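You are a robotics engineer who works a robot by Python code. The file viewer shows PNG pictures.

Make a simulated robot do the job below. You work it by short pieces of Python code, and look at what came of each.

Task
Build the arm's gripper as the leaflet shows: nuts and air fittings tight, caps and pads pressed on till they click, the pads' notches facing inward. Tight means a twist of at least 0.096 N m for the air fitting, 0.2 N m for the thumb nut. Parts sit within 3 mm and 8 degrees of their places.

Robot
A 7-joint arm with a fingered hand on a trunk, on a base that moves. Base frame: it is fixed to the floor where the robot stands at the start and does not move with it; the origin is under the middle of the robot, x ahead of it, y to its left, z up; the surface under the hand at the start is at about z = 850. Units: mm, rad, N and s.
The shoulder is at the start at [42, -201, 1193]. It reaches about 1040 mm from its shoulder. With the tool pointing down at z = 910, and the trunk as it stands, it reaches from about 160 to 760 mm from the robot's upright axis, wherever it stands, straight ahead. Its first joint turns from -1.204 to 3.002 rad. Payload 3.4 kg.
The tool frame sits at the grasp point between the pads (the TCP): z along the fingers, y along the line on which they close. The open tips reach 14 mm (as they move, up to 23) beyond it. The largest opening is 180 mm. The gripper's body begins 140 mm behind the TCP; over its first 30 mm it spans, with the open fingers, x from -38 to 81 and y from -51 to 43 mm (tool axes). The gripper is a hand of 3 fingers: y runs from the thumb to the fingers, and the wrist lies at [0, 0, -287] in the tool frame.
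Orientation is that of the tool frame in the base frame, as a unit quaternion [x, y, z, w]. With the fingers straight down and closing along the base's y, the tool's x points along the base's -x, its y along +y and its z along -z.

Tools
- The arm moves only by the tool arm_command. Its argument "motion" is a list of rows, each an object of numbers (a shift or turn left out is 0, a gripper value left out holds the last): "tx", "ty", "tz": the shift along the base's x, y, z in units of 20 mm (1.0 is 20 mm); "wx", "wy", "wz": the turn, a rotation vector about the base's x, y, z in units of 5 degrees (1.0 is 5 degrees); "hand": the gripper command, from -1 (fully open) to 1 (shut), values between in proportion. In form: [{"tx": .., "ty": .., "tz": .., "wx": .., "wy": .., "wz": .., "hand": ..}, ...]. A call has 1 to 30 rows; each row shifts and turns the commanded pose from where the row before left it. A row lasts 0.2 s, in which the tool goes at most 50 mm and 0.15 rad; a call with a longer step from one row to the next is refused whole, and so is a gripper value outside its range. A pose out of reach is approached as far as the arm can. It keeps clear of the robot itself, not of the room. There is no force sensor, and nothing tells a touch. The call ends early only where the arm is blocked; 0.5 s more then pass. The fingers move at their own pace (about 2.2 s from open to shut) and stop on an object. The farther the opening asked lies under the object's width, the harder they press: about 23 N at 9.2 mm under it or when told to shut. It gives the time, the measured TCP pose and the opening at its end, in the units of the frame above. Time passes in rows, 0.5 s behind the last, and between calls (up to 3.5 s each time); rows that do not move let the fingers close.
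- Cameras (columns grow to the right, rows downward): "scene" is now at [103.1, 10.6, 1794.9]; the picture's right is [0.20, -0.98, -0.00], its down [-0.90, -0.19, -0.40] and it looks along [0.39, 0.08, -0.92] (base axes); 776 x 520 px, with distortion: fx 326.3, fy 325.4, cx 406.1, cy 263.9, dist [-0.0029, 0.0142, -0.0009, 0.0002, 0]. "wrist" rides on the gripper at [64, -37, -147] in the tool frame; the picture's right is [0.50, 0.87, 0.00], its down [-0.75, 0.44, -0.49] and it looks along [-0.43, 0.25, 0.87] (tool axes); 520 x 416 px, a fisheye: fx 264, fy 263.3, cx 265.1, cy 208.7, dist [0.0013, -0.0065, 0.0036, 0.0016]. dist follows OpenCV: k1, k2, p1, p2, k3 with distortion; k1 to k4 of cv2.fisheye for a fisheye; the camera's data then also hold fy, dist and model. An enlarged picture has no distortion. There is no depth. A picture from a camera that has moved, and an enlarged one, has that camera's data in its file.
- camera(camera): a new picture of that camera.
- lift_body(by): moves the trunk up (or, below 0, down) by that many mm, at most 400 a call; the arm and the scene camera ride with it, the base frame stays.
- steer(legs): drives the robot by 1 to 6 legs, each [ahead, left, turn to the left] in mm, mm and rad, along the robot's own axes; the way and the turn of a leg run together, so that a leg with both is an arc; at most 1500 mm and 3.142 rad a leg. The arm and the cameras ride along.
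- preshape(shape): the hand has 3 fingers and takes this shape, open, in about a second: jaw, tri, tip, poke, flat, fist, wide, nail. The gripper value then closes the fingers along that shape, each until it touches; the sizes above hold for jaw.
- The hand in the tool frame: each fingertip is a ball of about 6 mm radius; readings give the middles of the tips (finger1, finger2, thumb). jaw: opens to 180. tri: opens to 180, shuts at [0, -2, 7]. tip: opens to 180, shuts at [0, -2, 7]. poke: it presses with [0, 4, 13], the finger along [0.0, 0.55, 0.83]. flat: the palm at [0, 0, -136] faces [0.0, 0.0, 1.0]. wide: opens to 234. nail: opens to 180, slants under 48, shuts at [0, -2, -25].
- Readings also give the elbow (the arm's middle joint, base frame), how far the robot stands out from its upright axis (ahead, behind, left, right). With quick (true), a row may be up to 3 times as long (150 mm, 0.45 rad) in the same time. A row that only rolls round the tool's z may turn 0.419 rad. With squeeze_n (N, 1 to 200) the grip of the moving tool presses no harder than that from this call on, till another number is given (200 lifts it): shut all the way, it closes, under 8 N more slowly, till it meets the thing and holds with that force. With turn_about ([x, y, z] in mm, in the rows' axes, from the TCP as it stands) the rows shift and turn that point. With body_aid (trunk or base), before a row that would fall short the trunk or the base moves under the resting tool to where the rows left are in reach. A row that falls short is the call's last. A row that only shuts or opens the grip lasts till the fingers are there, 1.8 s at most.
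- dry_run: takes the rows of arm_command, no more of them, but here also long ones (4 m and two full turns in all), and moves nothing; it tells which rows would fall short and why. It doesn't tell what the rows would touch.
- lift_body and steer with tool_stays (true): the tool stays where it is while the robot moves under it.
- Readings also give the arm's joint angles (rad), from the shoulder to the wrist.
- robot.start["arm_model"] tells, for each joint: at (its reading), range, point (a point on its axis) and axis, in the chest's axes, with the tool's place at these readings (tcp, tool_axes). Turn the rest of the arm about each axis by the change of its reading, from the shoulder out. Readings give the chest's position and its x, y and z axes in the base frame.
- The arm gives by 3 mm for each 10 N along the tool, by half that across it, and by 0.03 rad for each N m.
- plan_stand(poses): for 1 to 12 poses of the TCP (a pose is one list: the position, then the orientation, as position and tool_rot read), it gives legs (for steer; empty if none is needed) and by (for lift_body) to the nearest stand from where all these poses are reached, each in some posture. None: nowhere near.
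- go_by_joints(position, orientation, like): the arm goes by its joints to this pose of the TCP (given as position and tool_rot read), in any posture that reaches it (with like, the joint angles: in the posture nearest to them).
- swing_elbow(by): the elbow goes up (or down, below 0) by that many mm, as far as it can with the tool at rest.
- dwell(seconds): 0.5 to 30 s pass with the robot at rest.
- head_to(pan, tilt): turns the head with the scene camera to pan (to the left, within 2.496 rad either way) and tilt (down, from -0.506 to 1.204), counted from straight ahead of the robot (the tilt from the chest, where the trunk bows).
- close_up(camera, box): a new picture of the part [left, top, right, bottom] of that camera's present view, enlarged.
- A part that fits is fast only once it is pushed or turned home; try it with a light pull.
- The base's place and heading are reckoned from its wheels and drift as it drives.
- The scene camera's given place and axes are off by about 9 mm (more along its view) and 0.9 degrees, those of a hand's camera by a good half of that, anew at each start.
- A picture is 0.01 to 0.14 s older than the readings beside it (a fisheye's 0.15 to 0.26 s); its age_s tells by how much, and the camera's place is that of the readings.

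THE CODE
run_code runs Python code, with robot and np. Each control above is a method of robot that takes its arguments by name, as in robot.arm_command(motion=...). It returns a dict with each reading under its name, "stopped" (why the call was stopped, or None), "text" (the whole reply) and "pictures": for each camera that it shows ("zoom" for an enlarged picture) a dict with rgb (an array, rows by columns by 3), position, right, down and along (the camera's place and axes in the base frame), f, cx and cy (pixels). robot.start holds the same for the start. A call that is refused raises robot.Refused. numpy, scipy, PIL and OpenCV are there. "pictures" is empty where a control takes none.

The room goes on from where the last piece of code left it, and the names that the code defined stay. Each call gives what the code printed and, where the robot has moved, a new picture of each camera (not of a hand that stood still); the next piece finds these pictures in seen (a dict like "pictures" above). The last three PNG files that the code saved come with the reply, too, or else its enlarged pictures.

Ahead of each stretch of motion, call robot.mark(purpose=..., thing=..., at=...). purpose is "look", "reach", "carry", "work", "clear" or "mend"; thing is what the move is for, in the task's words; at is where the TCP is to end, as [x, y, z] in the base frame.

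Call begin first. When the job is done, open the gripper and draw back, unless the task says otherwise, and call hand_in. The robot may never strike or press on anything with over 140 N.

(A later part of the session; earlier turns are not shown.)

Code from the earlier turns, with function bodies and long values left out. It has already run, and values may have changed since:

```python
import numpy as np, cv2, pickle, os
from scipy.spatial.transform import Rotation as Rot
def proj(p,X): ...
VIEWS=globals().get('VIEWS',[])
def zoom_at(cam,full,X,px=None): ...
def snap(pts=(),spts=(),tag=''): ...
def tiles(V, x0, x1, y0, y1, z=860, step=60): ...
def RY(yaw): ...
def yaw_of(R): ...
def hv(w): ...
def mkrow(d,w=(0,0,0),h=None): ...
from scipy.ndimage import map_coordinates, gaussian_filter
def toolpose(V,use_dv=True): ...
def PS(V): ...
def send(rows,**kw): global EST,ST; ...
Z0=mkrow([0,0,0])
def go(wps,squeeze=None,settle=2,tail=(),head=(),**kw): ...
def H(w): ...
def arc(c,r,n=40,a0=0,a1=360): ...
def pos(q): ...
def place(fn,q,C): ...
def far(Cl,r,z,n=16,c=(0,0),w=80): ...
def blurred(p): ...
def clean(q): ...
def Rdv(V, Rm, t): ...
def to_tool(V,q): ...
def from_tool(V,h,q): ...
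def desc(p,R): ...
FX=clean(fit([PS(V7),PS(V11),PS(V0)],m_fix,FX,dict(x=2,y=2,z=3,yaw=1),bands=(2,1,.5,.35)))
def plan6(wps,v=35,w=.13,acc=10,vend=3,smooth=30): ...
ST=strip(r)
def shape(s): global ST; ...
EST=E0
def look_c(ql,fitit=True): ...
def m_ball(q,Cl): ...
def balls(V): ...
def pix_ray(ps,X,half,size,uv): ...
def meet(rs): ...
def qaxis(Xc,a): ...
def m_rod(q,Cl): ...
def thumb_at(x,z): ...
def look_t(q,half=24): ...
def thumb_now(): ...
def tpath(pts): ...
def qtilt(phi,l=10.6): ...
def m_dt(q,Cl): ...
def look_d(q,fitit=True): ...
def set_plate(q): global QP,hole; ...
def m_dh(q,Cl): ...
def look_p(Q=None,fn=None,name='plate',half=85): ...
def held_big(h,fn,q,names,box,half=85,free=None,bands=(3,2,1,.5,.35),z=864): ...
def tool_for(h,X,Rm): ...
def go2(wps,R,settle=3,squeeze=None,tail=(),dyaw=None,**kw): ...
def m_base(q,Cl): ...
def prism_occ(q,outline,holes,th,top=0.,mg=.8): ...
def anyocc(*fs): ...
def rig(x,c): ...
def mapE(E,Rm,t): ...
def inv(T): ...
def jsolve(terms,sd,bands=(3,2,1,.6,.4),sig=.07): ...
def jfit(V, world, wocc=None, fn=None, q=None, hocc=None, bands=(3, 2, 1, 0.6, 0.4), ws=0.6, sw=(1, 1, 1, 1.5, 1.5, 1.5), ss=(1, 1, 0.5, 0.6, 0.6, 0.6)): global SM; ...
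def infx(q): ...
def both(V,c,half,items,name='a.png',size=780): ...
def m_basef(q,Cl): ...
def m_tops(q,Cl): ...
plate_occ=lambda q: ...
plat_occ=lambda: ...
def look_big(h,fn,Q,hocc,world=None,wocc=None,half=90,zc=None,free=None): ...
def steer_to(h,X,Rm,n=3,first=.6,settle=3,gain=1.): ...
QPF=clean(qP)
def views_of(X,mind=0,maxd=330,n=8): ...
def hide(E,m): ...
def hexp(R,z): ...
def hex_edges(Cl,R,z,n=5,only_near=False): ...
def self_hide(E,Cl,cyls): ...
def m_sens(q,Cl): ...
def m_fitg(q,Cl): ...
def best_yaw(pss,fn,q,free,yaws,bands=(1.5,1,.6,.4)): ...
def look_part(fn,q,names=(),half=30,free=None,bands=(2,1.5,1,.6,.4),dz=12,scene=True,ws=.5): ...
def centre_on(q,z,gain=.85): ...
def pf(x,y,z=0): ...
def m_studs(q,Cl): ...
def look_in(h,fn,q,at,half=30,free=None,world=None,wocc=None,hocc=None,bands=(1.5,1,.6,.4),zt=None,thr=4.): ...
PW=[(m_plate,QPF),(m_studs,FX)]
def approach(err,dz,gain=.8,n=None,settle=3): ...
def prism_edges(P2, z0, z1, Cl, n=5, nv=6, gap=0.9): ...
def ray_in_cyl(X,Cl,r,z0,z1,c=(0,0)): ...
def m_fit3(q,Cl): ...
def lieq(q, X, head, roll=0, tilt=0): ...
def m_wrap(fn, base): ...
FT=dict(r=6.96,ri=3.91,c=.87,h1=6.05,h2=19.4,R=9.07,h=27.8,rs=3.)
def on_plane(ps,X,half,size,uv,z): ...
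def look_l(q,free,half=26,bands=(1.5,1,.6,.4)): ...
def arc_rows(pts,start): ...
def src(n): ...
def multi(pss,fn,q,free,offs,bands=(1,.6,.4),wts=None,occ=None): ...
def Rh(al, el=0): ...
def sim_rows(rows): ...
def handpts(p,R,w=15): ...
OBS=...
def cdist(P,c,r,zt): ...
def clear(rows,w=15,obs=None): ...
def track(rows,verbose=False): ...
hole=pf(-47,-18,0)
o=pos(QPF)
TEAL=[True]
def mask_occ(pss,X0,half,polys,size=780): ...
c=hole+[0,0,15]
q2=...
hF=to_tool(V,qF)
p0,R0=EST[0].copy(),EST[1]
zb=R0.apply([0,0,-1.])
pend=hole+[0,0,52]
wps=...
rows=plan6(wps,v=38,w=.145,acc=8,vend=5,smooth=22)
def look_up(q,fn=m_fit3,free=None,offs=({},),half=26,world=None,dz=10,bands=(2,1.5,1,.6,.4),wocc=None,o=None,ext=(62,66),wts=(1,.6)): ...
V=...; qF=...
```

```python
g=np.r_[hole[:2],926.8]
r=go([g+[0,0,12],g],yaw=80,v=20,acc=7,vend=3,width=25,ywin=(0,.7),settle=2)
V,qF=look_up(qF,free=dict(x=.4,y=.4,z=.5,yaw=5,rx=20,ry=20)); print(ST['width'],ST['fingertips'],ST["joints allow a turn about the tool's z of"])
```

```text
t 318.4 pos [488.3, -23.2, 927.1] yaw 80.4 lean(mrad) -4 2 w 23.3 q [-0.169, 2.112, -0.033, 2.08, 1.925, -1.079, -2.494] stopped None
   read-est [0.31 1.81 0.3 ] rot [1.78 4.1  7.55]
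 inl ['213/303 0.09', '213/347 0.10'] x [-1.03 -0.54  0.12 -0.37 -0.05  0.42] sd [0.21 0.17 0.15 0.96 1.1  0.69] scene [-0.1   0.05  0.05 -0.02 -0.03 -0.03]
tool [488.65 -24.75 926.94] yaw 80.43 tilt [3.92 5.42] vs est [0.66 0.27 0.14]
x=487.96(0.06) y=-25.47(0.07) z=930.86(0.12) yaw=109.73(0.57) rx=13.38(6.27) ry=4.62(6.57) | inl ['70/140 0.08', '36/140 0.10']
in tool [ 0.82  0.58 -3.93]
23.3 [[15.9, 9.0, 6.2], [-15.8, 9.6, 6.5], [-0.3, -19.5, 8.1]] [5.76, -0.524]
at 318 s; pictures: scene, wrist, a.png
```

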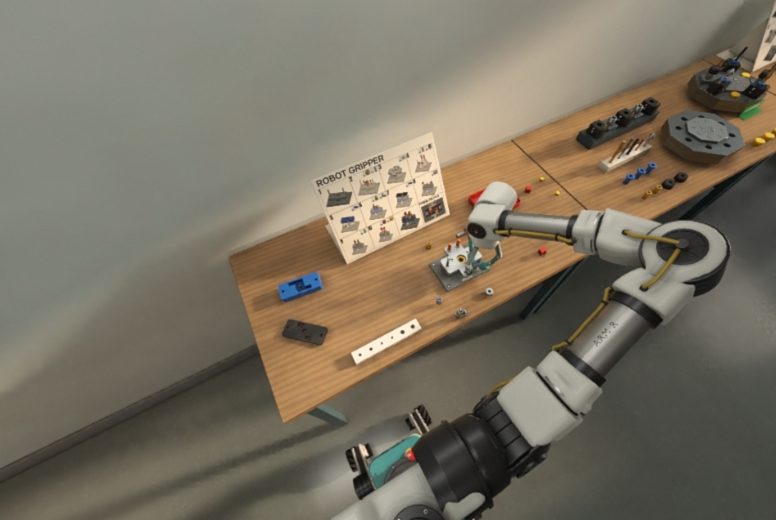

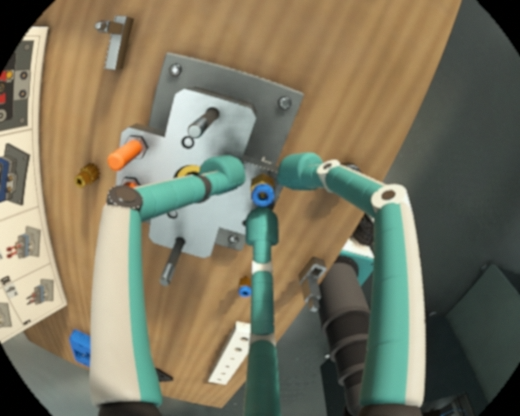

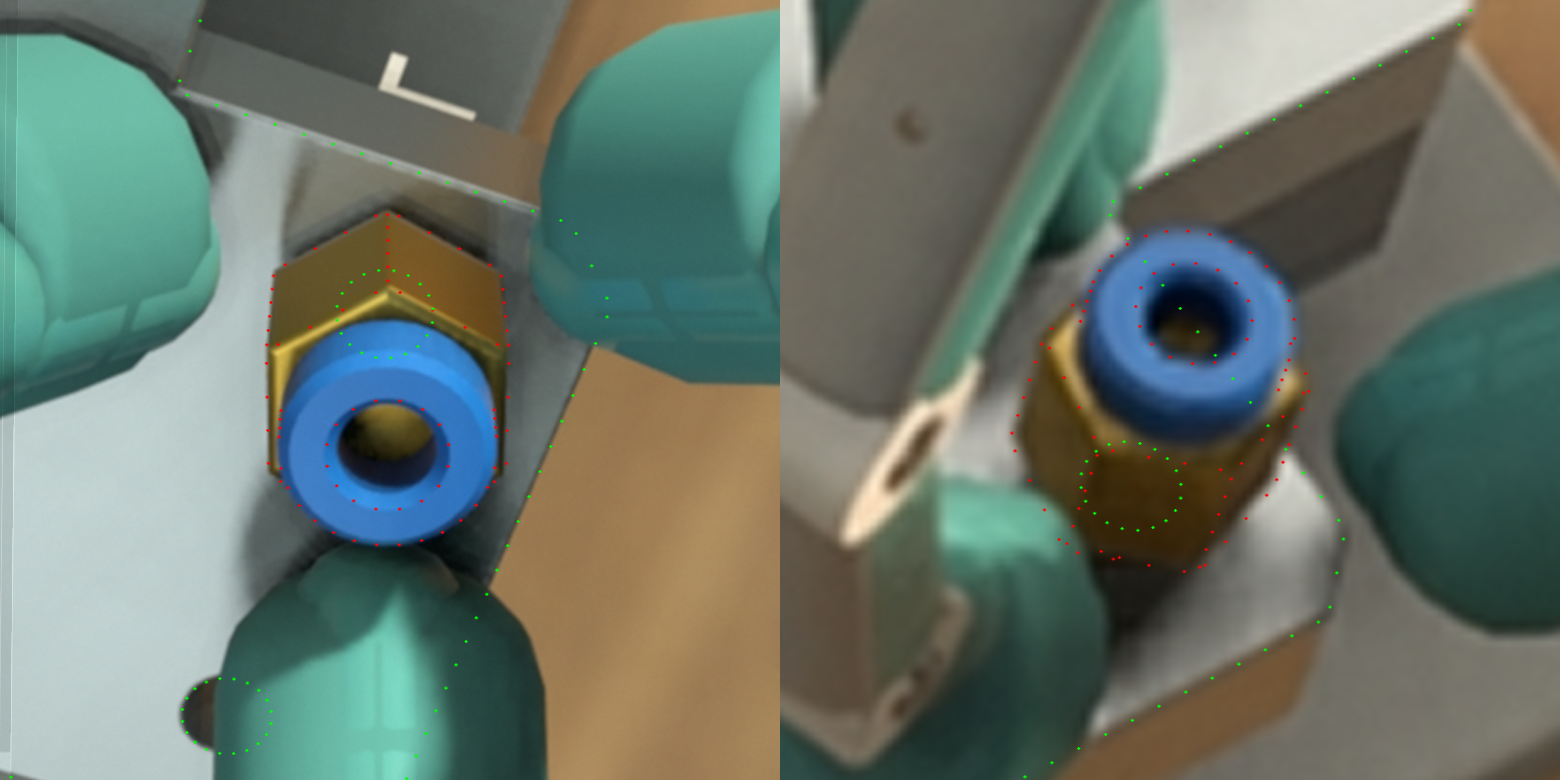

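```python
def roll(deg,step=22.):
    n=int(np.ceil(abs(deg)/step)); z=Rot.from_quat(ST['tool_rot']).apply([0,0,1.]); w=np.ones(n)
    if n>2: w=np.r_[.5,np.ones(n-1),.5]
    return [mkrow([0,0,0],z*np.radians(deg)*a/w.sum()) for a in w]
d=np.r_[(hole+[0,-.2,0]-EST[0])[:2]*.9,0]
robot.mark(purpose='work',thing='air fitting',at=list(map(float,EST[0]+d)))
r=send([mkrow(d),H(0),Z0,Z0,mkrow([0,0,-.6])],squeeze_n=12); print(ST['width'],ST['fingertips'],np.hypot(*np.array(ST['fingertips'])[:,:2].T))
y0=yaw_of(EST[1]); r=send(roll(90)+[Z0]); print(ST['width'],ST['fingertips'],np.hypot(*np.array(ST['fingertips'])[:,:2].T))
V,qF=look_up({**qF,'yaw':qF['yaw']-90},free=dict(x=.4,y=.4,z=1,yaw=10,rx=20,ry=20),offs=[dict(z=z,yaw=y) for z in (0,-1) for y in (0,20,40)])
```

```text
t 320.1 pos [488.1, -23.5, 927.0] yaw 80.5 lean(mrad) -4 2 w 10.8 q [-0.166, 2.11, -0.037, 2.08, 1.923, -1.079, -2.496] stopped None
   read-est [0.05 1.67 0.66] rot [-2.15 -1.32  1.28]
10.8 [[9.8, 5.9, 6.6], [-9.6, 6.1, 6.9], [-0.3, -10.9, 6.5]] [11.44 11.37 10.9 ]
t 321.8 pos [488.1, -24.3, 925.4] yaw -9.4 lean(mrad) -12 5 w 10.0 q [-0.229, 2.327, -0.122, 2.058, 2.122, -0.883, -1.047] stopped None
   read-est [ 0.05  0.87 -0.94] rot [1.91 9.66 2.87]
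10.0 [[11.2, 6.0, 6.5], [-8.9, 7.2, 6.4], [-0.3, -10.9, 6.5]] [12.71 11.45 10.9 ]
 inl ['120/201 0.10', '209/310 0.09'] x [ 0.1   0.94 -0.29  0.01 -0.28  0.33] sd [0.23 0.26 0.23 1.12 1.25 1.  ] scene [ 0.36 -0.26  0.15 -0.03 -0.03  0.05]
tool [486.98 -24.99 926.05] yaw -9.49 tilt [ 1.1  10.15] vs est [-1.07  0.18 -0.29]
x=487.79(0.14) y=-25.43(0.09) z=929.83(0.27) yaw=54.44(1.07) rx=21.48(11.61) ry=2.11(11.98) | inl ['21/140 0.07', '20/140 0.10']
in tool [-0.83 -0.3  -3.8 ]
at 322 s; pictures: scene, wrist, a.png
```

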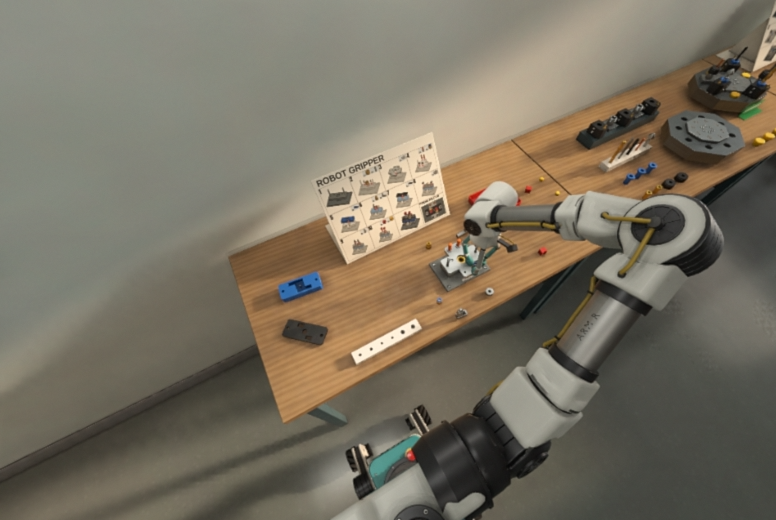

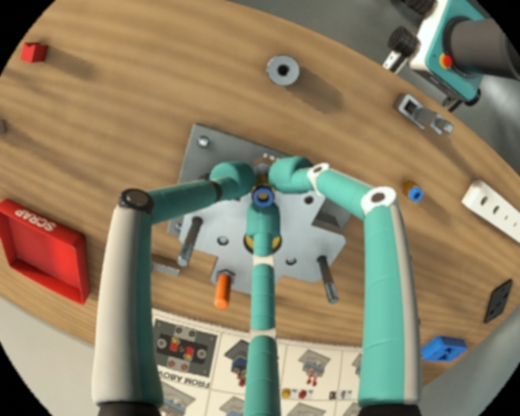

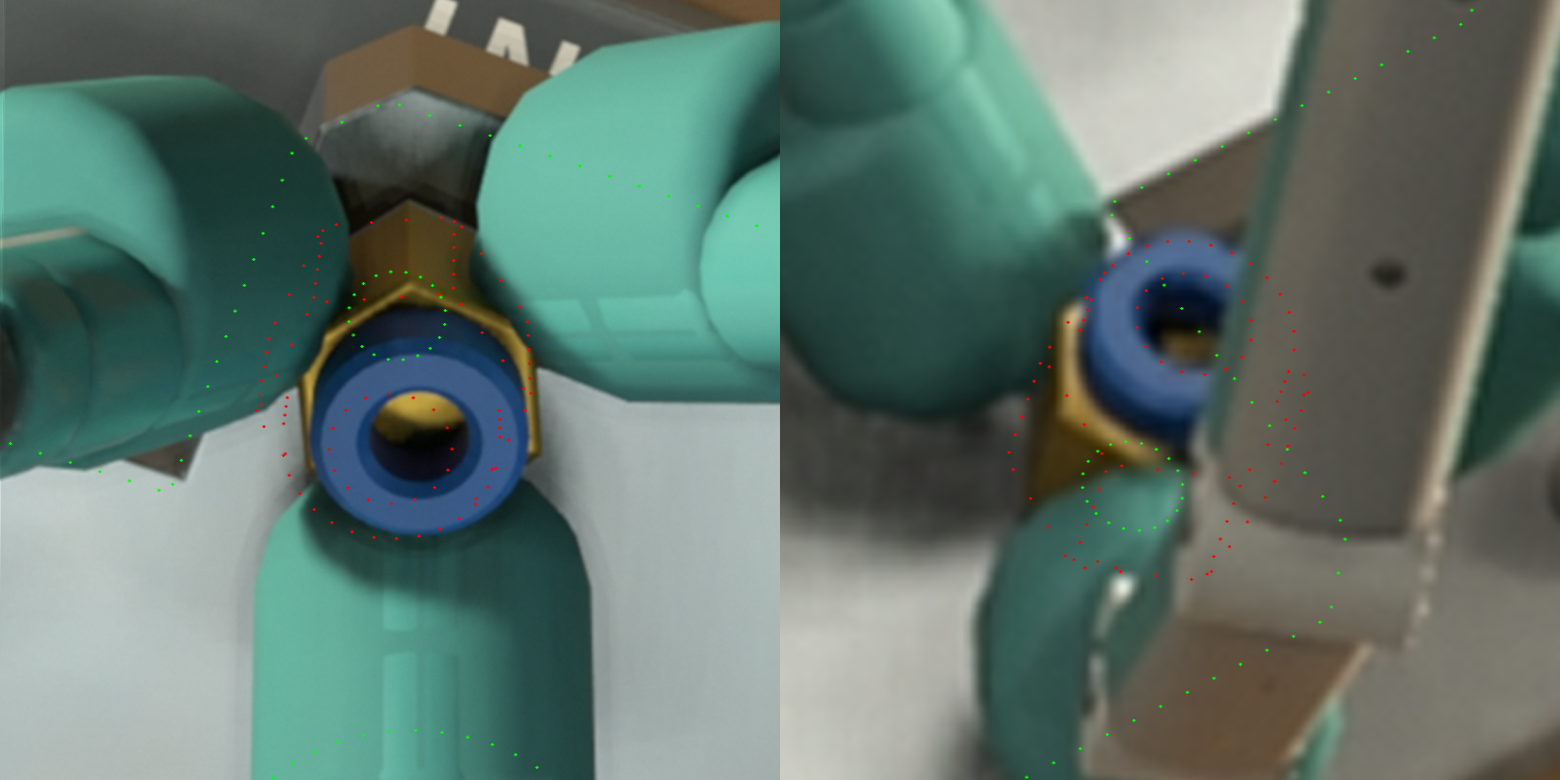

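```python
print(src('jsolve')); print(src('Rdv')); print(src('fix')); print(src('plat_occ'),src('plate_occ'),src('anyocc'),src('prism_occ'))
def prealign(V,world,occ=None,rng_=3.,step=.75,zs=(-1.5,0,1.5)):
    # coarse search for the wrist camera's shift: sum of edge strength along the model's edges
    ps=PS(V); C=ps[0]['position']; E=np.vstack([place(f,Q,C) for f,Q in world]); E=E[np.linalg.norm(E[:,:3]-C,axis=1)<2000]
    if occ is not None: E=E[~occ(E[:,:3],C)]
    X=E[:,:3]; a=X-C; L=np.linalg.norm(a,axis=1); a/=L[:,None]; n=np.cross(a,E[:,3:6]); n/=np.maximum(np.linalg.norm(n,axis=1,keepdims=True),1e-9)
    mg=[]
    for p in ps:
        uv=proj(p,X); h,w=p['rgb'].shape[:2]; m=np.minimum(np.minimum(uv[:,0],w-1-uv[:,0]),np.minimum(uv[:,1],h-1-uv[:,1])); m[a@p['along']<.2]=-1; mg.append(m)
    mg=np.nan_to_num(np.array(mg),nan=-1); bi=mg.argmax(0); t=np.arange(-7,7.01,.05); G=np.zeros((len(X),len(t)))
    for j in set(bi):
        m=(bi==j)&(mg[j]>6); p=ps[j]
        if not m.any(): continue
        g=blurred(p); uv=proj(p,X[m][:,None]+t[None,:,None]*n[m][:,None]); I=np.stack([map_coordinates(g[...,k],[uv[...,1],uv[...,0]],order=1,mode='nearest') for k in range(3)],-1)
        D=np.zeros(I.shape[:2]); D[:,4:-4]=np.linalg.norm(I[:,8:]-I[:,:-8],axis=-1); teal=(I[...,1]>1.3*I[...,0]+3)&(I[...,2]<1.18*I[...,1])&(I[...,1]>28)
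        D[gaussian_filter(teal*1.,(0,6))>.1]=0; G[m]=gaussian_filter(np.minimum(D,25),(0,4))
    gs=np.arange(-rng_,rng_+.01,.35); O=np.array([[x,y,z] for x in gs for y in gs for z in np.arange(-2.1,2.2,.7)]); k=np.clip(np.round((O@n.T+7)/.05).astype(int),0,len(t)-1)
    sc=G[np.arange(len(X))[None],k].sum(1); b=O[sc.argmax()]; print('prealign',-b,round(sc.max()/np.median(sc),2)); Rdv(V,np.eye(3),-b)
def jf(V,world,wocc=None,**kw):
    prealign(V,world,wocc); return jfit(V,world,wocc,bands=(1.2,.8,.6,.4),**kw)
PWB=PW+[(m_basef,FX)]; OCB=anyocc(plate_occ(QPF),plat_occ())
V['dv']=None; jf(V,PWB,OCB); print('tool',desc(*toolpose(V)))
qF=multi([PS(V),V['SS']],m_fit3,{**qF,'yaw':20,'x':hole[0],'y':hole[1]-.3,'rx':0,'ry':0},dict(x=.4,y=.4,z=1,yaw=5,rx=20,ry=20),[dict(z=z) for z in (1,0,-1)],wts=[1,.6]); print(to_tool(V,qF)[0]); both(V,pos(qF)-[0,0,10],26,[(m_fit3,qF)]+PW)
```

```text
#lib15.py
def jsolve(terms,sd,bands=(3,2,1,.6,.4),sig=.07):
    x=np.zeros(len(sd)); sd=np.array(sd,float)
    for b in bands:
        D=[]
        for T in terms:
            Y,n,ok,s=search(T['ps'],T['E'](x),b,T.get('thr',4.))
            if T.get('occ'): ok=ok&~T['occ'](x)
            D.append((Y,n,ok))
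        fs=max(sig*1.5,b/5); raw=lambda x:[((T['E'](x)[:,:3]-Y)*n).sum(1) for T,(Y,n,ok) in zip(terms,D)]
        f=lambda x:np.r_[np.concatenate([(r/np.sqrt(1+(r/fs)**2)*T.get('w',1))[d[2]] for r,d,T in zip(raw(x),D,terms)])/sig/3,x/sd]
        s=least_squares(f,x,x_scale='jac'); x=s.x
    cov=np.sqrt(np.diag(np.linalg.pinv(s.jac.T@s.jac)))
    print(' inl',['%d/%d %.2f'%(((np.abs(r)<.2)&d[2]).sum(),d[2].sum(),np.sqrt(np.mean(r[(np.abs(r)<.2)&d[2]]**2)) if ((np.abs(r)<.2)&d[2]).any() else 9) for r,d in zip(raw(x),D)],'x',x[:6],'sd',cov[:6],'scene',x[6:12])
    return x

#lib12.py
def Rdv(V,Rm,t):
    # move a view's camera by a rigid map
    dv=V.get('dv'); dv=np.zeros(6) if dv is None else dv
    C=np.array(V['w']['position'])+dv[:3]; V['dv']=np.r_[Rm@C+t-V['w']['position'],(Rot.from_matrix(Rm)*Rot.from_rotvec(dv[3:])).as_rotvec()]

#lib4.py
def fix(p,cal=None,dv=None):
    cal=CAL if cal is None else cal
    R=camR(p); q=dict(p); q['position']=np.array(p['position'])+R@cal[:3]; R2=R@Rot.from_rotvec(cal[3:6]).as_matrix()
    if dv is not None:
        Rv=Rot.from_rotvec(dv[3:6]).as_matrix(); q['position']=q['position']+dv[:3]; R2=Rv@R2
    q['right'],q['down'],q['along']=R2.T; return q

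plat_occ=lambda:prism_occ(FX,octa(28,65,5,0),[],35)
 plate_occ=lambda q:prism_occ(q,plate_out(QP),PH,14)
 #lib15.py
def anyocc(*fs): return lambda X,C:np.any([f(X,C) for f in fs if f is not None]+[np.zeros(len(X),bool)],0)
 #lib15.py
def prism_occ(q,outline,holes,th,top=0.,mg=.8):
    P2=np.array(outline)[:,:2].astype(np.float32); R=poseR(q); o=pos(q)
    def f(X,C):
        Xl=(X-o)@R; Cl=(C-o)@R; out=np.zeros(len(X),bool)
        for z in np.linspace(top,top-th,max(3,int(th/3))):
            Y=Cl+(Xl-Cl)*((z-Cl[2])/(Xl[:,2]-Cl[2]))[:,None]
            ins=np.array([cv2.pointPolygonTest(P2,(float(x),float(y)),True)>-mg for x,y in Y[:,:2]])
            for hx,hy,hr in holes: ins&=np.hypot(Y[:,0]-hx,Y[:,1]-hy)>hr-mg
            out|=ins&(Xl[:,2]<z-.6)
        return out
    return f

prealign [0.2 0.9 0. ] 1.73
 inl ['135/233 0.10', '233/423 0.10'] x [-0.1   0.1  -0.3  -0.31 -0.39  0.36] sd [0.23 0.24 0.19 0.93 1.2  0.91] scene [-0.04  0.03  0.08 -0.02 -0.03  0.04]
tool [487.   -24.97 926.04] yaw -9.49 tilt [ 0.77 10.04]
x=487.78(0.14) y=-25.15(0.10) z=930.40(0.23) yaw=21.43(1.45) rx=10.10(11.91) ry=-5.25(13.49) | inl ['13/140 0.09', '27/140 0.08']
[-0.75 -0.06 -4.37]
at 322 s; pictures: a.png
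```

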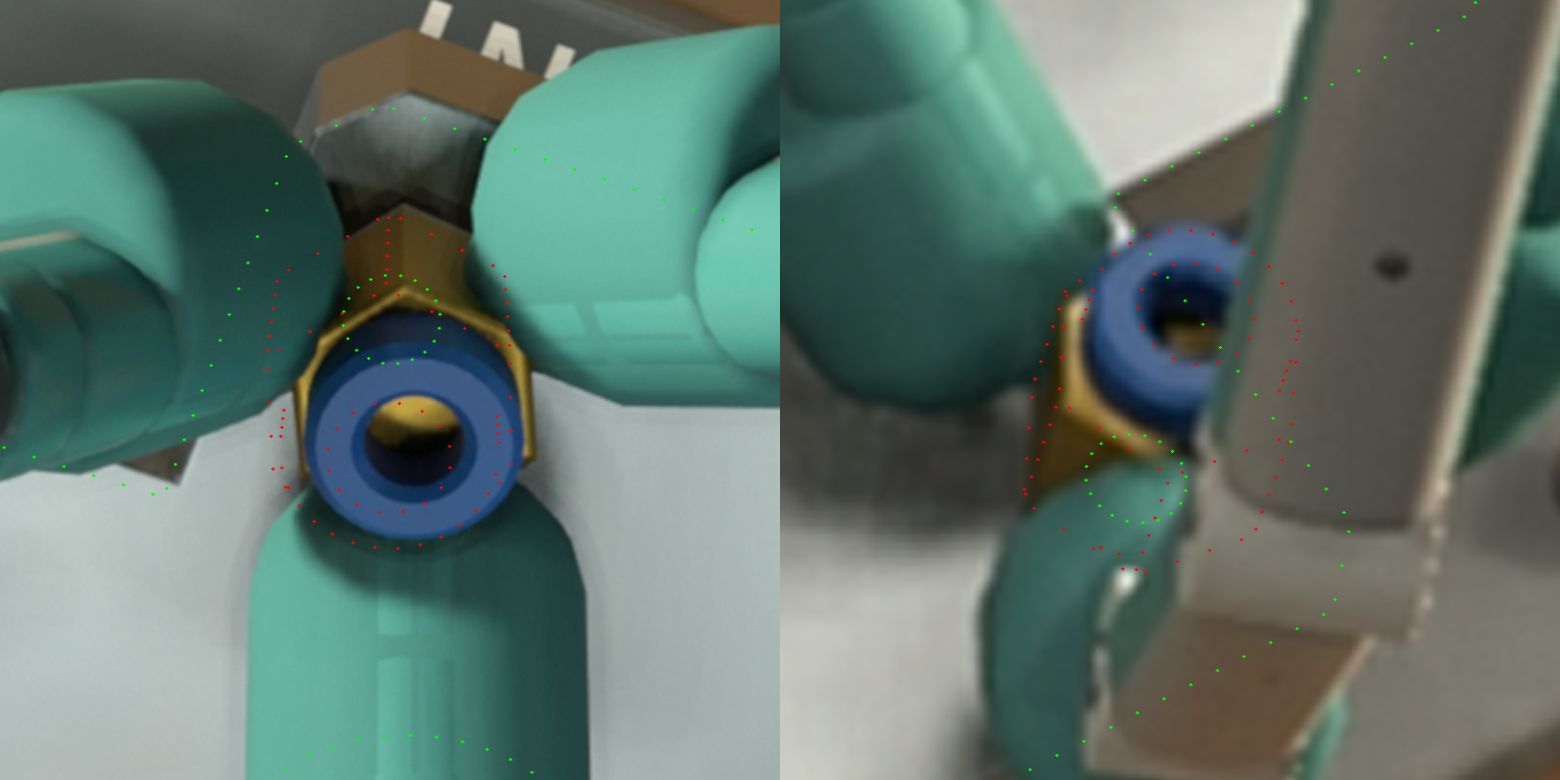

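```python
def look_up(q,fn=m_fit3,free=None,offs=({},),half=26,world=None,dz=10,bands=(2,1.5,1,.6,.4),wocc=None,o=None,ext=(62,66),wts=(1,.6),extra=()):
    world=world or PW; o=pos(world[0][1]) if o is None else o; c=pos(q)-[0,0,dz]
    V=snap(spts=[c,o,o+[0,45,0],o-[0,45,0]]); tiles(V,o[0]-ext[0],o[0]+ext[0],o[1]-ext[1],o[1]+ext[1],z=o[2],step=70)
    for X in [c,pos(q),c-[0,0,dz]]: V['wz'].append(zoom_at('wrist',V['w'],X))
    e0=EST[0].copy(); jf(V,world,wocc); print('tool',desc(*toolpose(V)),'vs est',EST[0]-e0)
    q=multi([PS(V),V['SS']],fn,q,free,offs,bands=bands,wts=list(wts)); print('in tool',to_tool(V,q)[0])
    both(V,c,half,[(fn,q)]+list(world)+list(extra)); return V,clean(q)
V,qF=look_up({**qF,'x':hole[0],'y':hole[1]-.3},free=dict(x=.4,y=.4,z=1,yaw=5,rx=20,ry=20),offs=[dict(z=z) for z in (1,0,-1)])
```

```text
prealign [0.2 0.9 0. ] 1.87
 inl ['115/193 0.10', '212/310 0.10'] x [-0.11  0.08 -0.29 -0.13 -0.34  0.1 ] sd [0.23 0.27 0.23 1.15 1.25 1.06] scene [-0.02  0.02  0.05 -0.02 -0.03  0.04]
tool [486.99 -24.98 926.05] yaw -9.50 tilt [ 0.95 10.09] vs est [-0.01 -0.01  0.01]
x=487.62(0.00) y=-24.94(0.12) z=930.90(0.19) yaw=17.56(1.40) rx=17.17(13.43) ry=-0.33(15.05) | inl ['18/140 0.09', '22/140 0.09']
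in tool [-0.57  0.13 -4.86]
at 322 s; pictures: a.png
```

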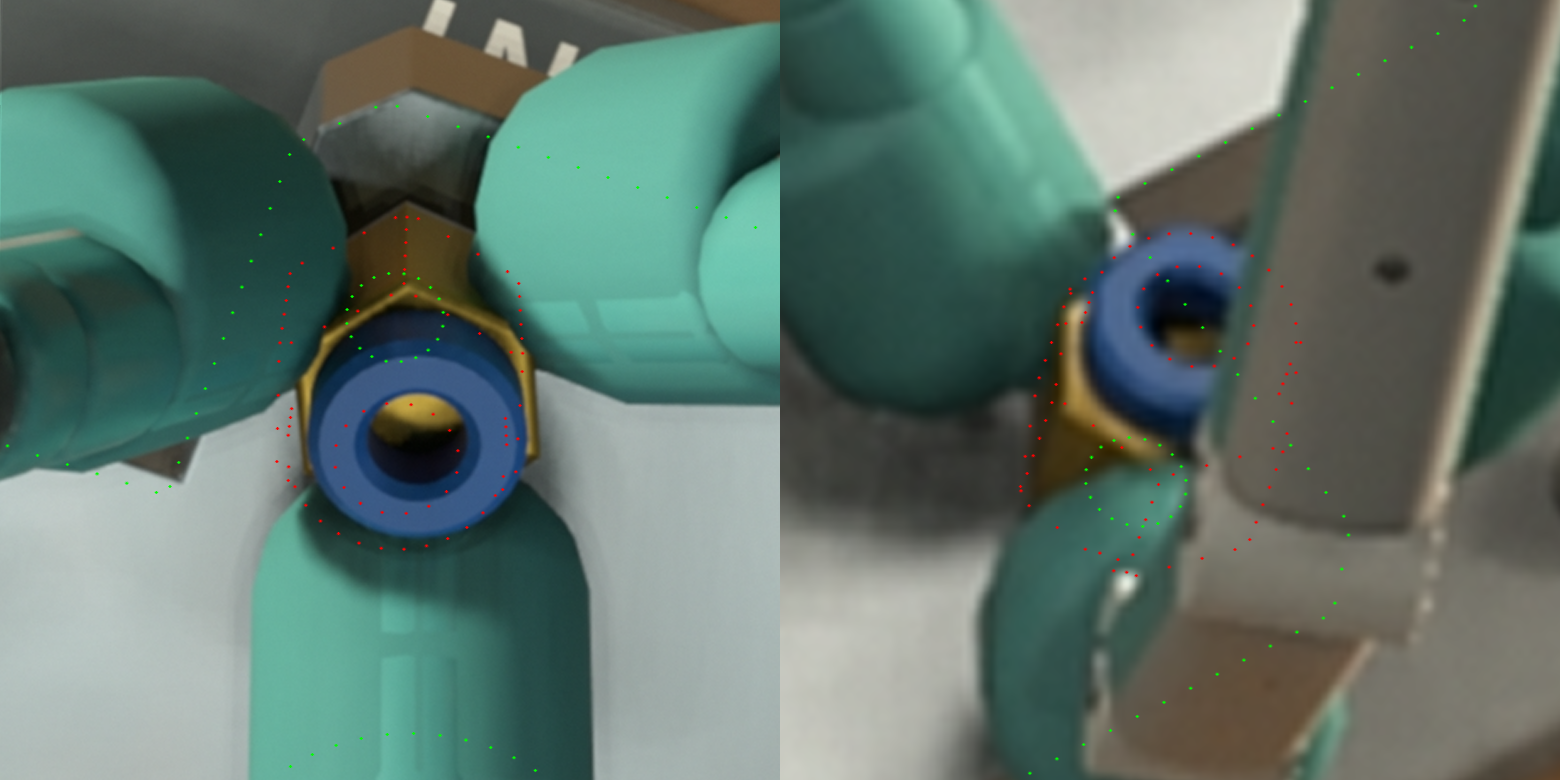

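```python
both(V,pos(QPF),85,PWB)
```

```text
at 322 s; pictures: a.png
```

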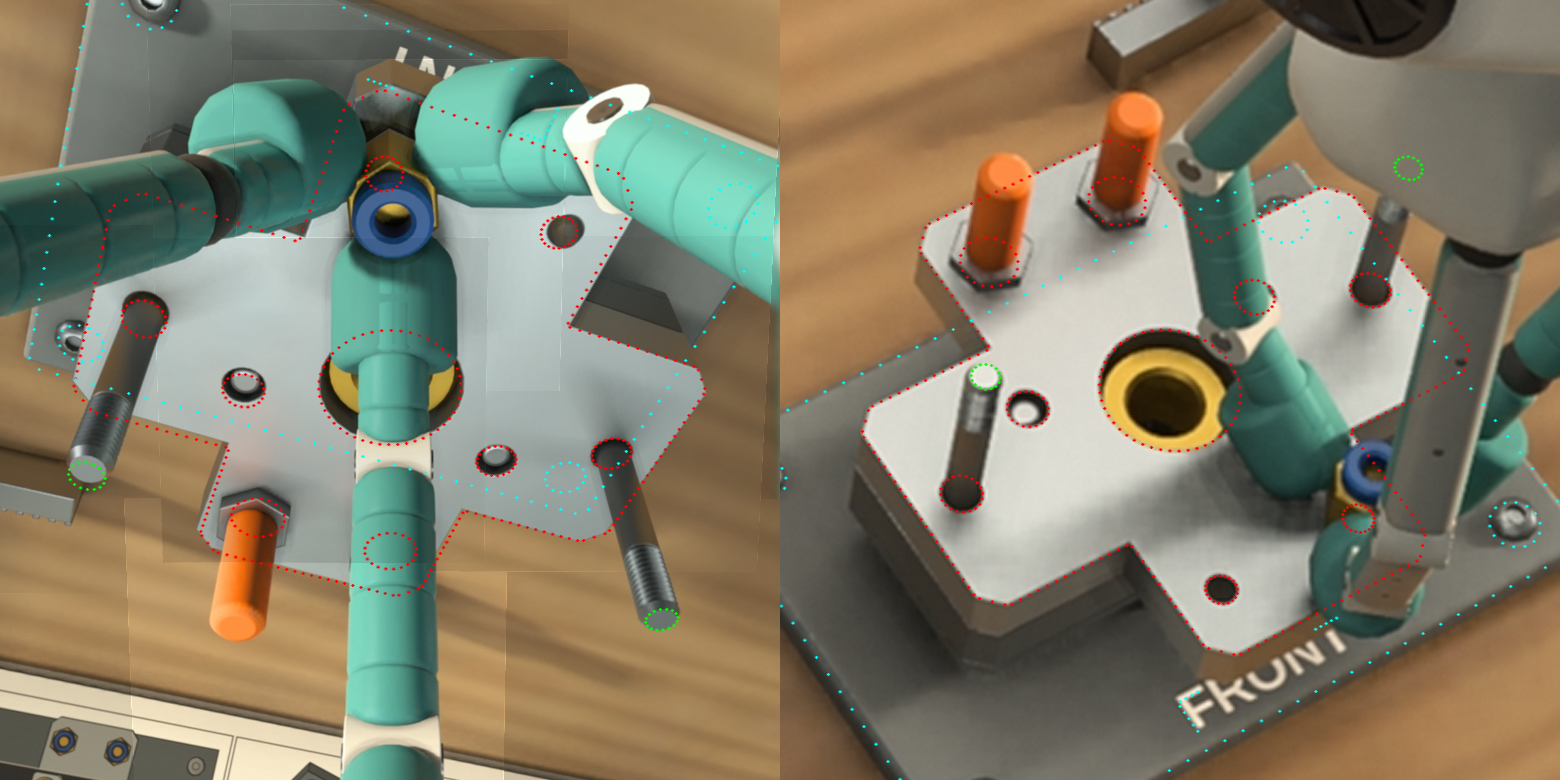

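```python
jfit(V,PWB,OCB,sw=(2,2,1,1.5,1.5,25)); print('tool',desc(*toolpose(V)))
qF=multi([PS(V),V['SS']],m_fit3,{**qF,'yaw':20,'x':hole[0],'y':hole[1]-.3,'rx':0,'ry':0},dict(x=.4,y=.4,z=1,yaw=5,rx=20,ry=20),[dict(z=z) for z in (1,0,-1)],wts=[1,.6]); print(to_tool(V,qF)[0]); both(V,pos(qF)-[0,0,10],26,[(m_fit3,qF)]+PW)
```

```text
inl ['251/332 0.10', '235/427 0.10'] x [ 1.43 -2.28  0.03 -0.13 -1.23 19.57] sd [0.21 0.23 0.16 0.94 1.05 0.81] scene [-0.05  0.03  0.07 -0.01 -0.03  0.04]
tool [488.1  -25.9  926.16] yaw -8.38 tilt [0.64 8.88]
x=488.02(0.13) y=-25.42(0.09) z=929.86(0.25) yaw=21.00(0.81) rx=3.11(11.49) ry=-2.64(10.24) | inl ['28/140 0.09', '27/140 0.09']
[ 0.18  0.45 -3.7 ]
at 322 s; pictures: a.png
```

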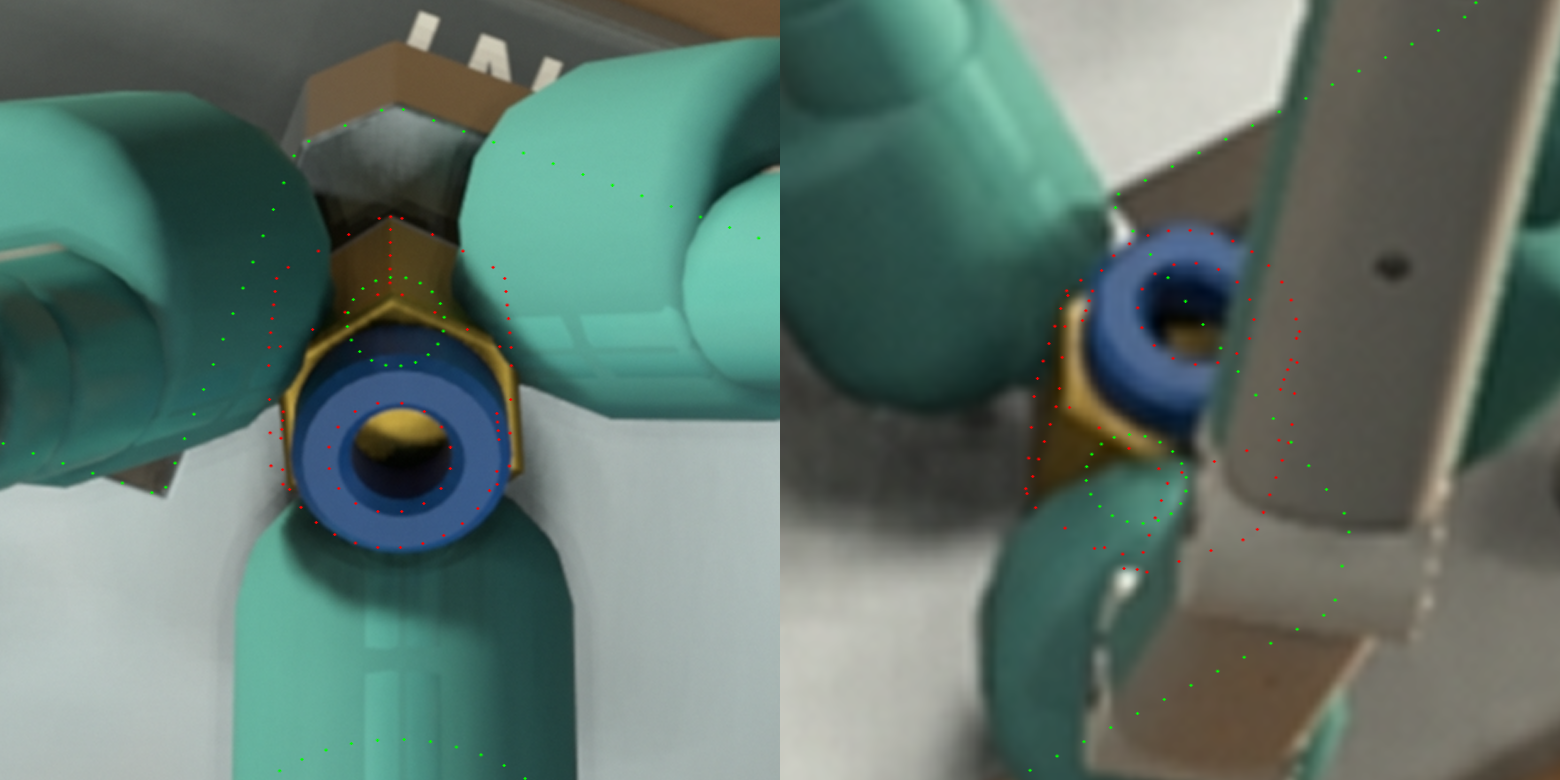

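```python
EST=[np.array([487.6,-25.5,926.1]),Rot.from_rotvec([.0007,.009,0])*RY(-9.5)]
rr=roll(200); rows=rr[:5]+[mkrow([0,0,-.8])]+rr[5:]
r=send(rr+[mkrow([0,0,-.6])]+[Z0]*2); print(ST['width'],ST['fingertips'],np.hypot(*np.array(ST['fingertips'])[:,:2].T),ST["joints allow a turn about the tool's z of"])
V,qF=look_up({**qF,'yaw':21-200},free=dict(x=.4,y=.4,z=1.5,yaw=10,rx=40,ry=40),offs=[dict(z=z,yaw=y) for z in (0,-1,-2) for y in (0,20,40)])
```

```text
t 324.6 pos [486.6, -23.3, 925.5] yaw 150.3 lean(mrad) -17 13 w 9.7 q [-0.239, 2.334, -0.12, 2.047, 2.149, -0.883, 2.426] stopped None
   read-est [-1.   2.2  0. ] rot [ 2.93  4.67 -2.68]
9.7 [[9.9, 5.8, 6.7], [-10.0, 6.5, 8.0], [0.3, -11.1, 7.5]] [11.47 11.93 11.1 ] [0.698, -5.585]
prealign [ 1.25  0.55 -1.4 ] 2.39
 inl ['250/323 0.08', '219/312 0.10'] x [ 0.   -0.13  0.14  0.25 -0.31 -1.11] sd [0.21 0.22 0.1  1.19 1.2  0.62] scene [-0.03  0.17  0.05  0.01 -0.03 -0.04]
tool [488.38 -24.27 925.41] yaw 150.23 tilt [12.86 19.46] vs est [ 0.78  1.23 -0.09]
x=488.05(0.11) y=-25.00(0.07) z=930.40(0.19) yaw=-177.47(0.92) rx=-8.77(10.96) ry=-28.37(9.34) | inl ['38/140 0.08', '19/140 0.08']
in tool [-0.04  0.79 -4.99]
at 325 s; pictures: scene, wrist, a.png
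```

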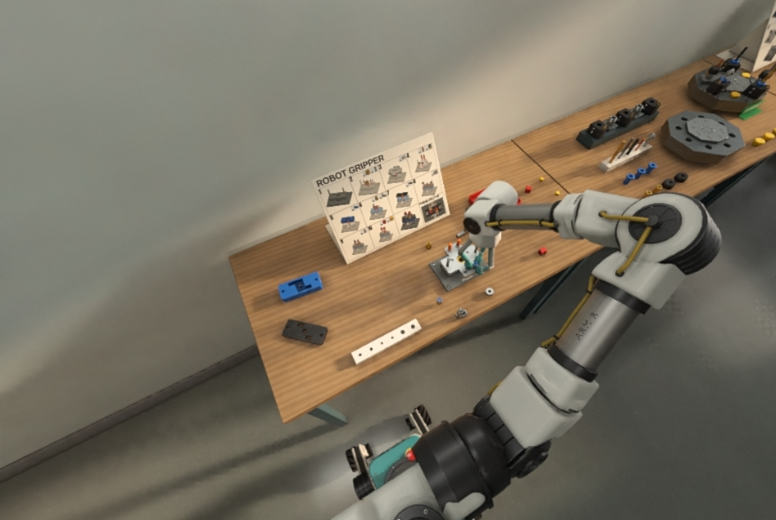

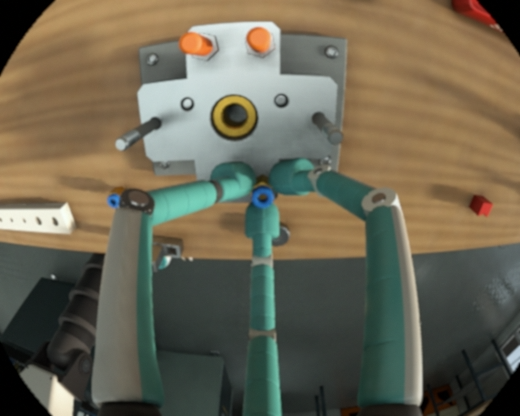

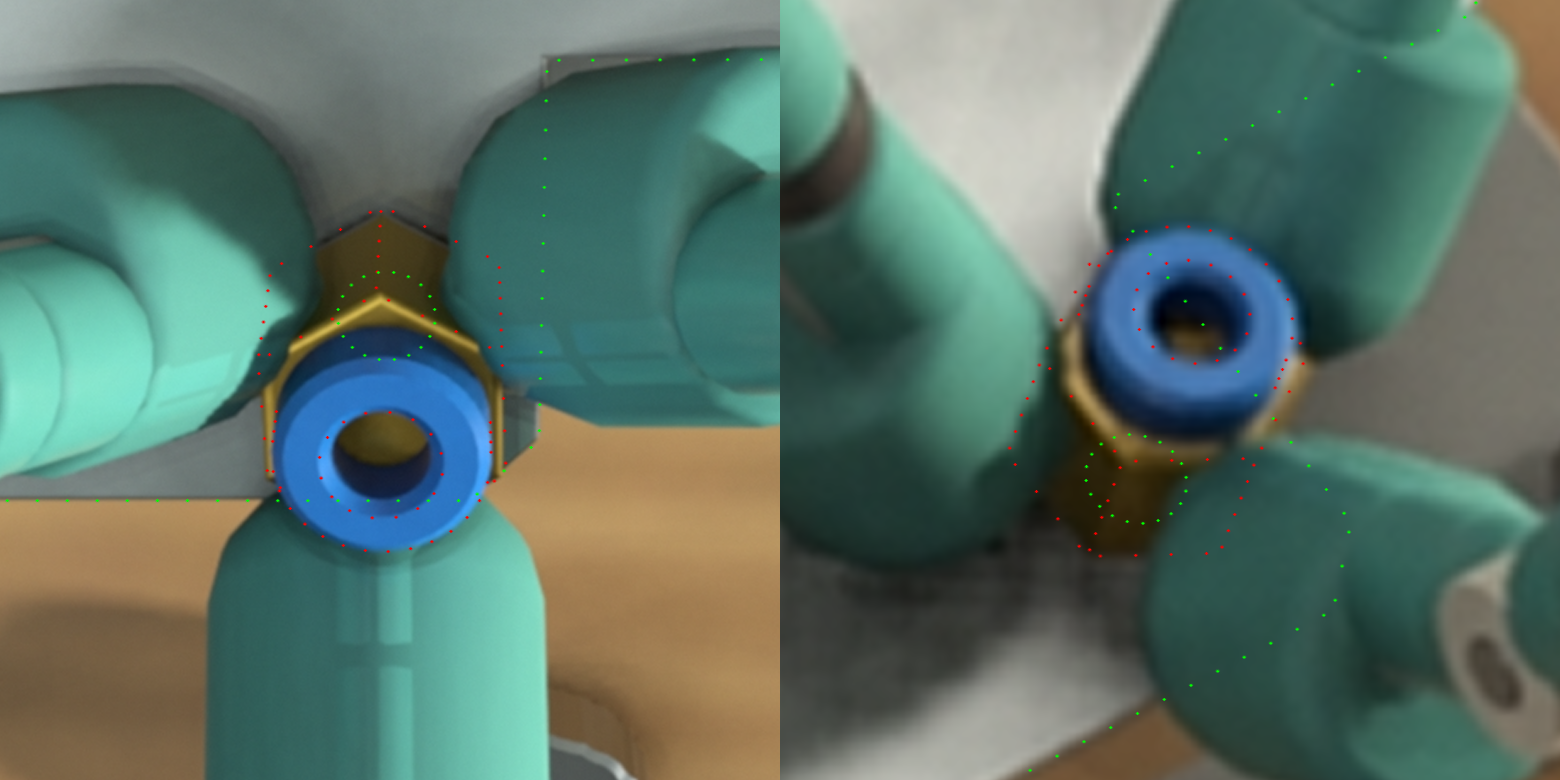

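```python
def m_top(q,Cl): return np.vstack([arc((0,0,0),q['ri'],30),far(Cl,q['r'],-q['c'],30,w=85)])
def topfit(V,q):
    TEAL[0]=False
    r=multi([PS(V),V['SS']],m_top,{**q,'rx':0,'ry':0},dict(x=1,y=1,z=1.5),[dict(x=a,y=b,z=z) for a in (-.5,.3) for b in (-.4,.4) for z in (-.6,.6)],bands=(.8,.5,.35),wts=[1,.8]); TEAL[0]=True; return r
for Vi in VIEWS[-6:]:
    if Vi.get('SS') is not None and Vi['st']['t']>316:
        print(Vi['id'],Vi['st']['t'],end=' '); r=topfit(Vi,{**qF,'x':hole[0],'y':hole[1]-.2,'z':930.5})
both(V,pos(r),12,[(m_top,r)])
```

```text
124 316.5 x=487.75(0.05) y=-25.36(0.05) z=931.18(0.11) | inl ['57/60 0.06', '16/60 0.09']
125 318.4 x=487.97(0.04) y=-25.42(0.05) z=930.88(0.08) | inl ['56/60 0.06', '37/60 0.07']
126 321.8 x=487.44(0.11) y=-24.74(0.07) z=931.82(0.19) | inl ['29/60 0.09', '16/60 0.08']
127 321.8 x=487.47(0.08) y=-24.84(0.04) z=931.07(0.15) | inl ['56/60 0.06', '28/60 0.09']
128 324.6 x=488.18(0.08) y=-25.03(0.05) z=930.29(0.13) | inl ['50/60 0.06', '21/60 0.12']
at 325 s; pictures: a.png
```

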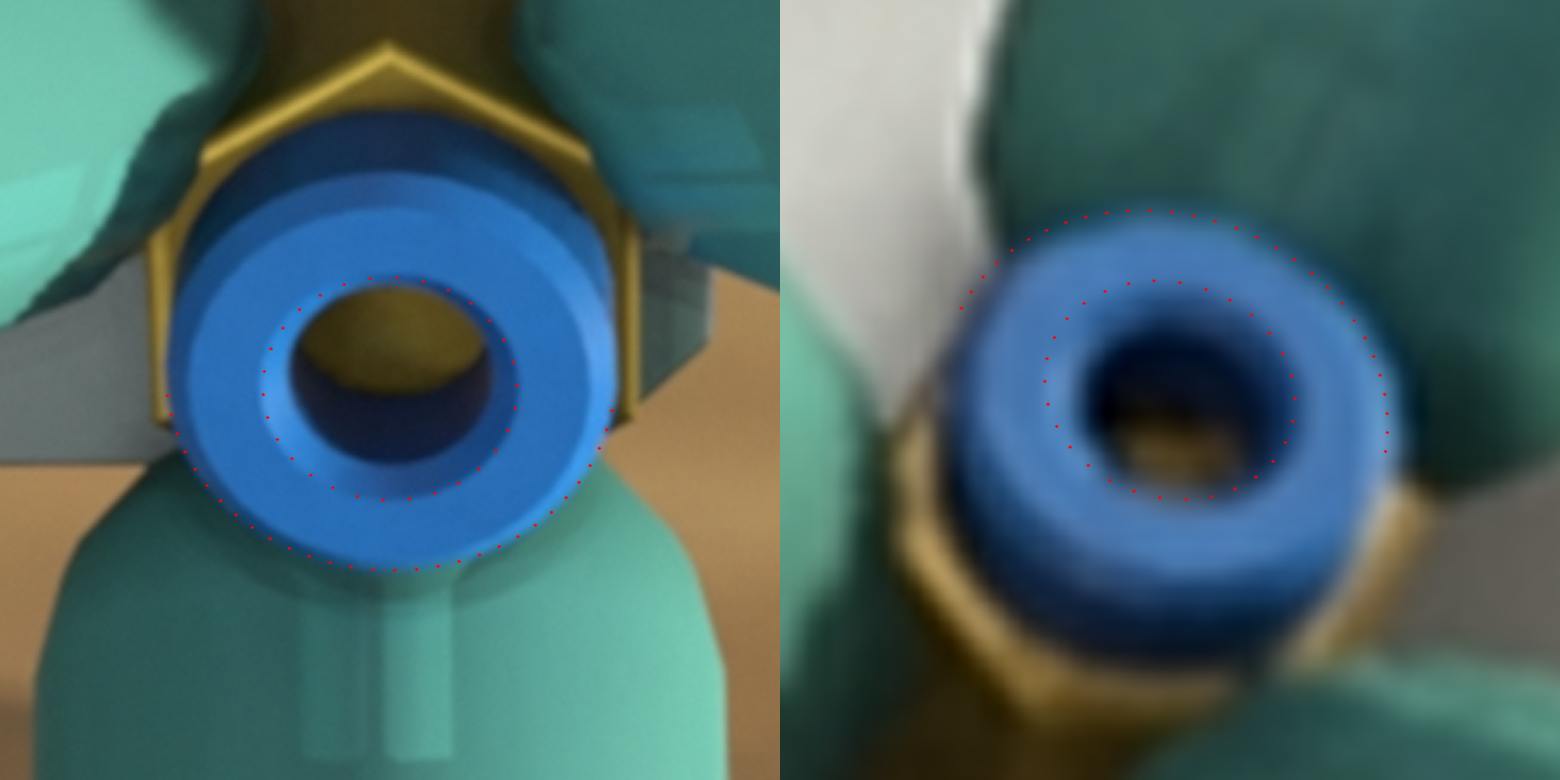

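```python
def rollv(deg,step=23.,ease=True):
    n=int(np.ceil(abs(deg)/step)); w=np.ones(n)
    if ease and n>2: w=np.r_[.55,np.ones(n-1),.55]
    return [mkrow([0,0,0],[0,0,-np.radians(deg)*a/w.sum()]) for a in w]
def regrip_rows(back=300,lift=12,wo=21,dz=0,dxy=(0,0),level=True):
    tilt=(EST[1]*RY(yaw_of(EST[1])).inv()).as_rotvec()*(1 if level else 0)
    return [H(wo),mkrow([0,0,lift*.7],[-tilt[0]*.8,-tilt[1]*.8,np.radians(2)]),mkrow([dxy[0],dxy[1],lift*.3],[0,0,np.radians(8)])]+rollv(-(back-20),ease=False)+[mkrow([0,0,-lift*.5],[0,0,np.radians(8)]),mkrow([0,0,-lift*.5+dz],[0,0,np.radians(2)]),Z0]
rows=regrip_rows(); print(len(rows),robot.dry_run(motion=rows)['text'][:60])
r=send(rows+[H(0),Z0]); print(ST['width'],ST['fingertips'],np.hypot(*np.array(ST['fingertips'])[:,:2].T))
r=send([mkrow([0,0,-.6],[0,0,-np.radians(6)])]+rollv(288,ease=False)+[mkrow([0,0,-.4],[0,0,-np.radians(6)])]+[Z0]*2); print(ST['width'],ST['fingertips'],np.hypot(*np.array(ST['fingertips'])[:,:2].T),ST["joints allow a turn about the tool's z of"])
V,qF=look_up({**qF,'yaw':yaw_of(EST[1])+30,'rx':0,'ry':0},free=dict(x=.4,y=.4,z=1.5,yaw=10,rx=40,ry=40),offs=[dict(z=z,yaw=y) for z in (0,-1,-2) for y in (0,20,40)]); topfit(V,qF);
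```

```text
19 every row is in reach
fingertips at the last pose, as now be
t 331.1 pos [487.2, -22.7, 925.2] yaw 90.3 lean(mrad) 4 -1 w 10.8 q [-0.18, 1.785, 0.188, 2.101, 1.707, -1.407, -2.576] stopped None
   read-est [-1.18  1.57 -0.21] rot [-6.09 -4.29  1.66]
10.8 [[11.6, 6.0, 6.8], [-10.0, 6.5, 8.0], [0.0, -9.4, 7.1]] [13.06 11.93  9.4 ]
t 334.7 pos [487.3, -23.4, 925.7] yaw 150.6 lean(mrad) -2 7 w 10.9 q [-0.202, 2.246, -0.099, 2.075, 2.033, -0.937, 2.503] stopped None
   read-est [-1.08  0.87  1.29] rot [ 4.54 -1.76  5.87]
10.9 [[11.6, 6.0, 6.8], [-10.0, 6.5, 8.0], [0.0, -9.4, 7.1]] [13.06 11.93  9.4 ] [0.698, -5.585]
prealign [ 0.9  -0.15 -0.7 ] 2.12
 inl ['191/310 0.10', '112/300 0.10'] x [ 0.05  0.15 -0.14  0.49  0.04  1.39] sd [0.23 0.22 0.11 1.23 1.32 0.81] scene [-0.25 -0.06 -0.01  0.01 -0.01 -0.06]
tool [488.4  -23.21 924.72] yaw 150.48 tilt [4.74 0.84] vs est [0.02 1.06 0.31]
x=488.16(0.11) y=-24.77(0.07) z=930.36(0.21) yaw=182.29(1.16) rx=8.33(11.54) ry=-22.58(9.27) | inl ['33/140 0.07', '14/140 0.10']
in tool [ 0.54  1.46 -5.65]
x=488.45(0.09) y=-24.72(0.05) z=930.24(0.16) | inl ['50/60 0.06', '11/60 0.12']
at 335 s; pictures: scene, wrist, a.png
```

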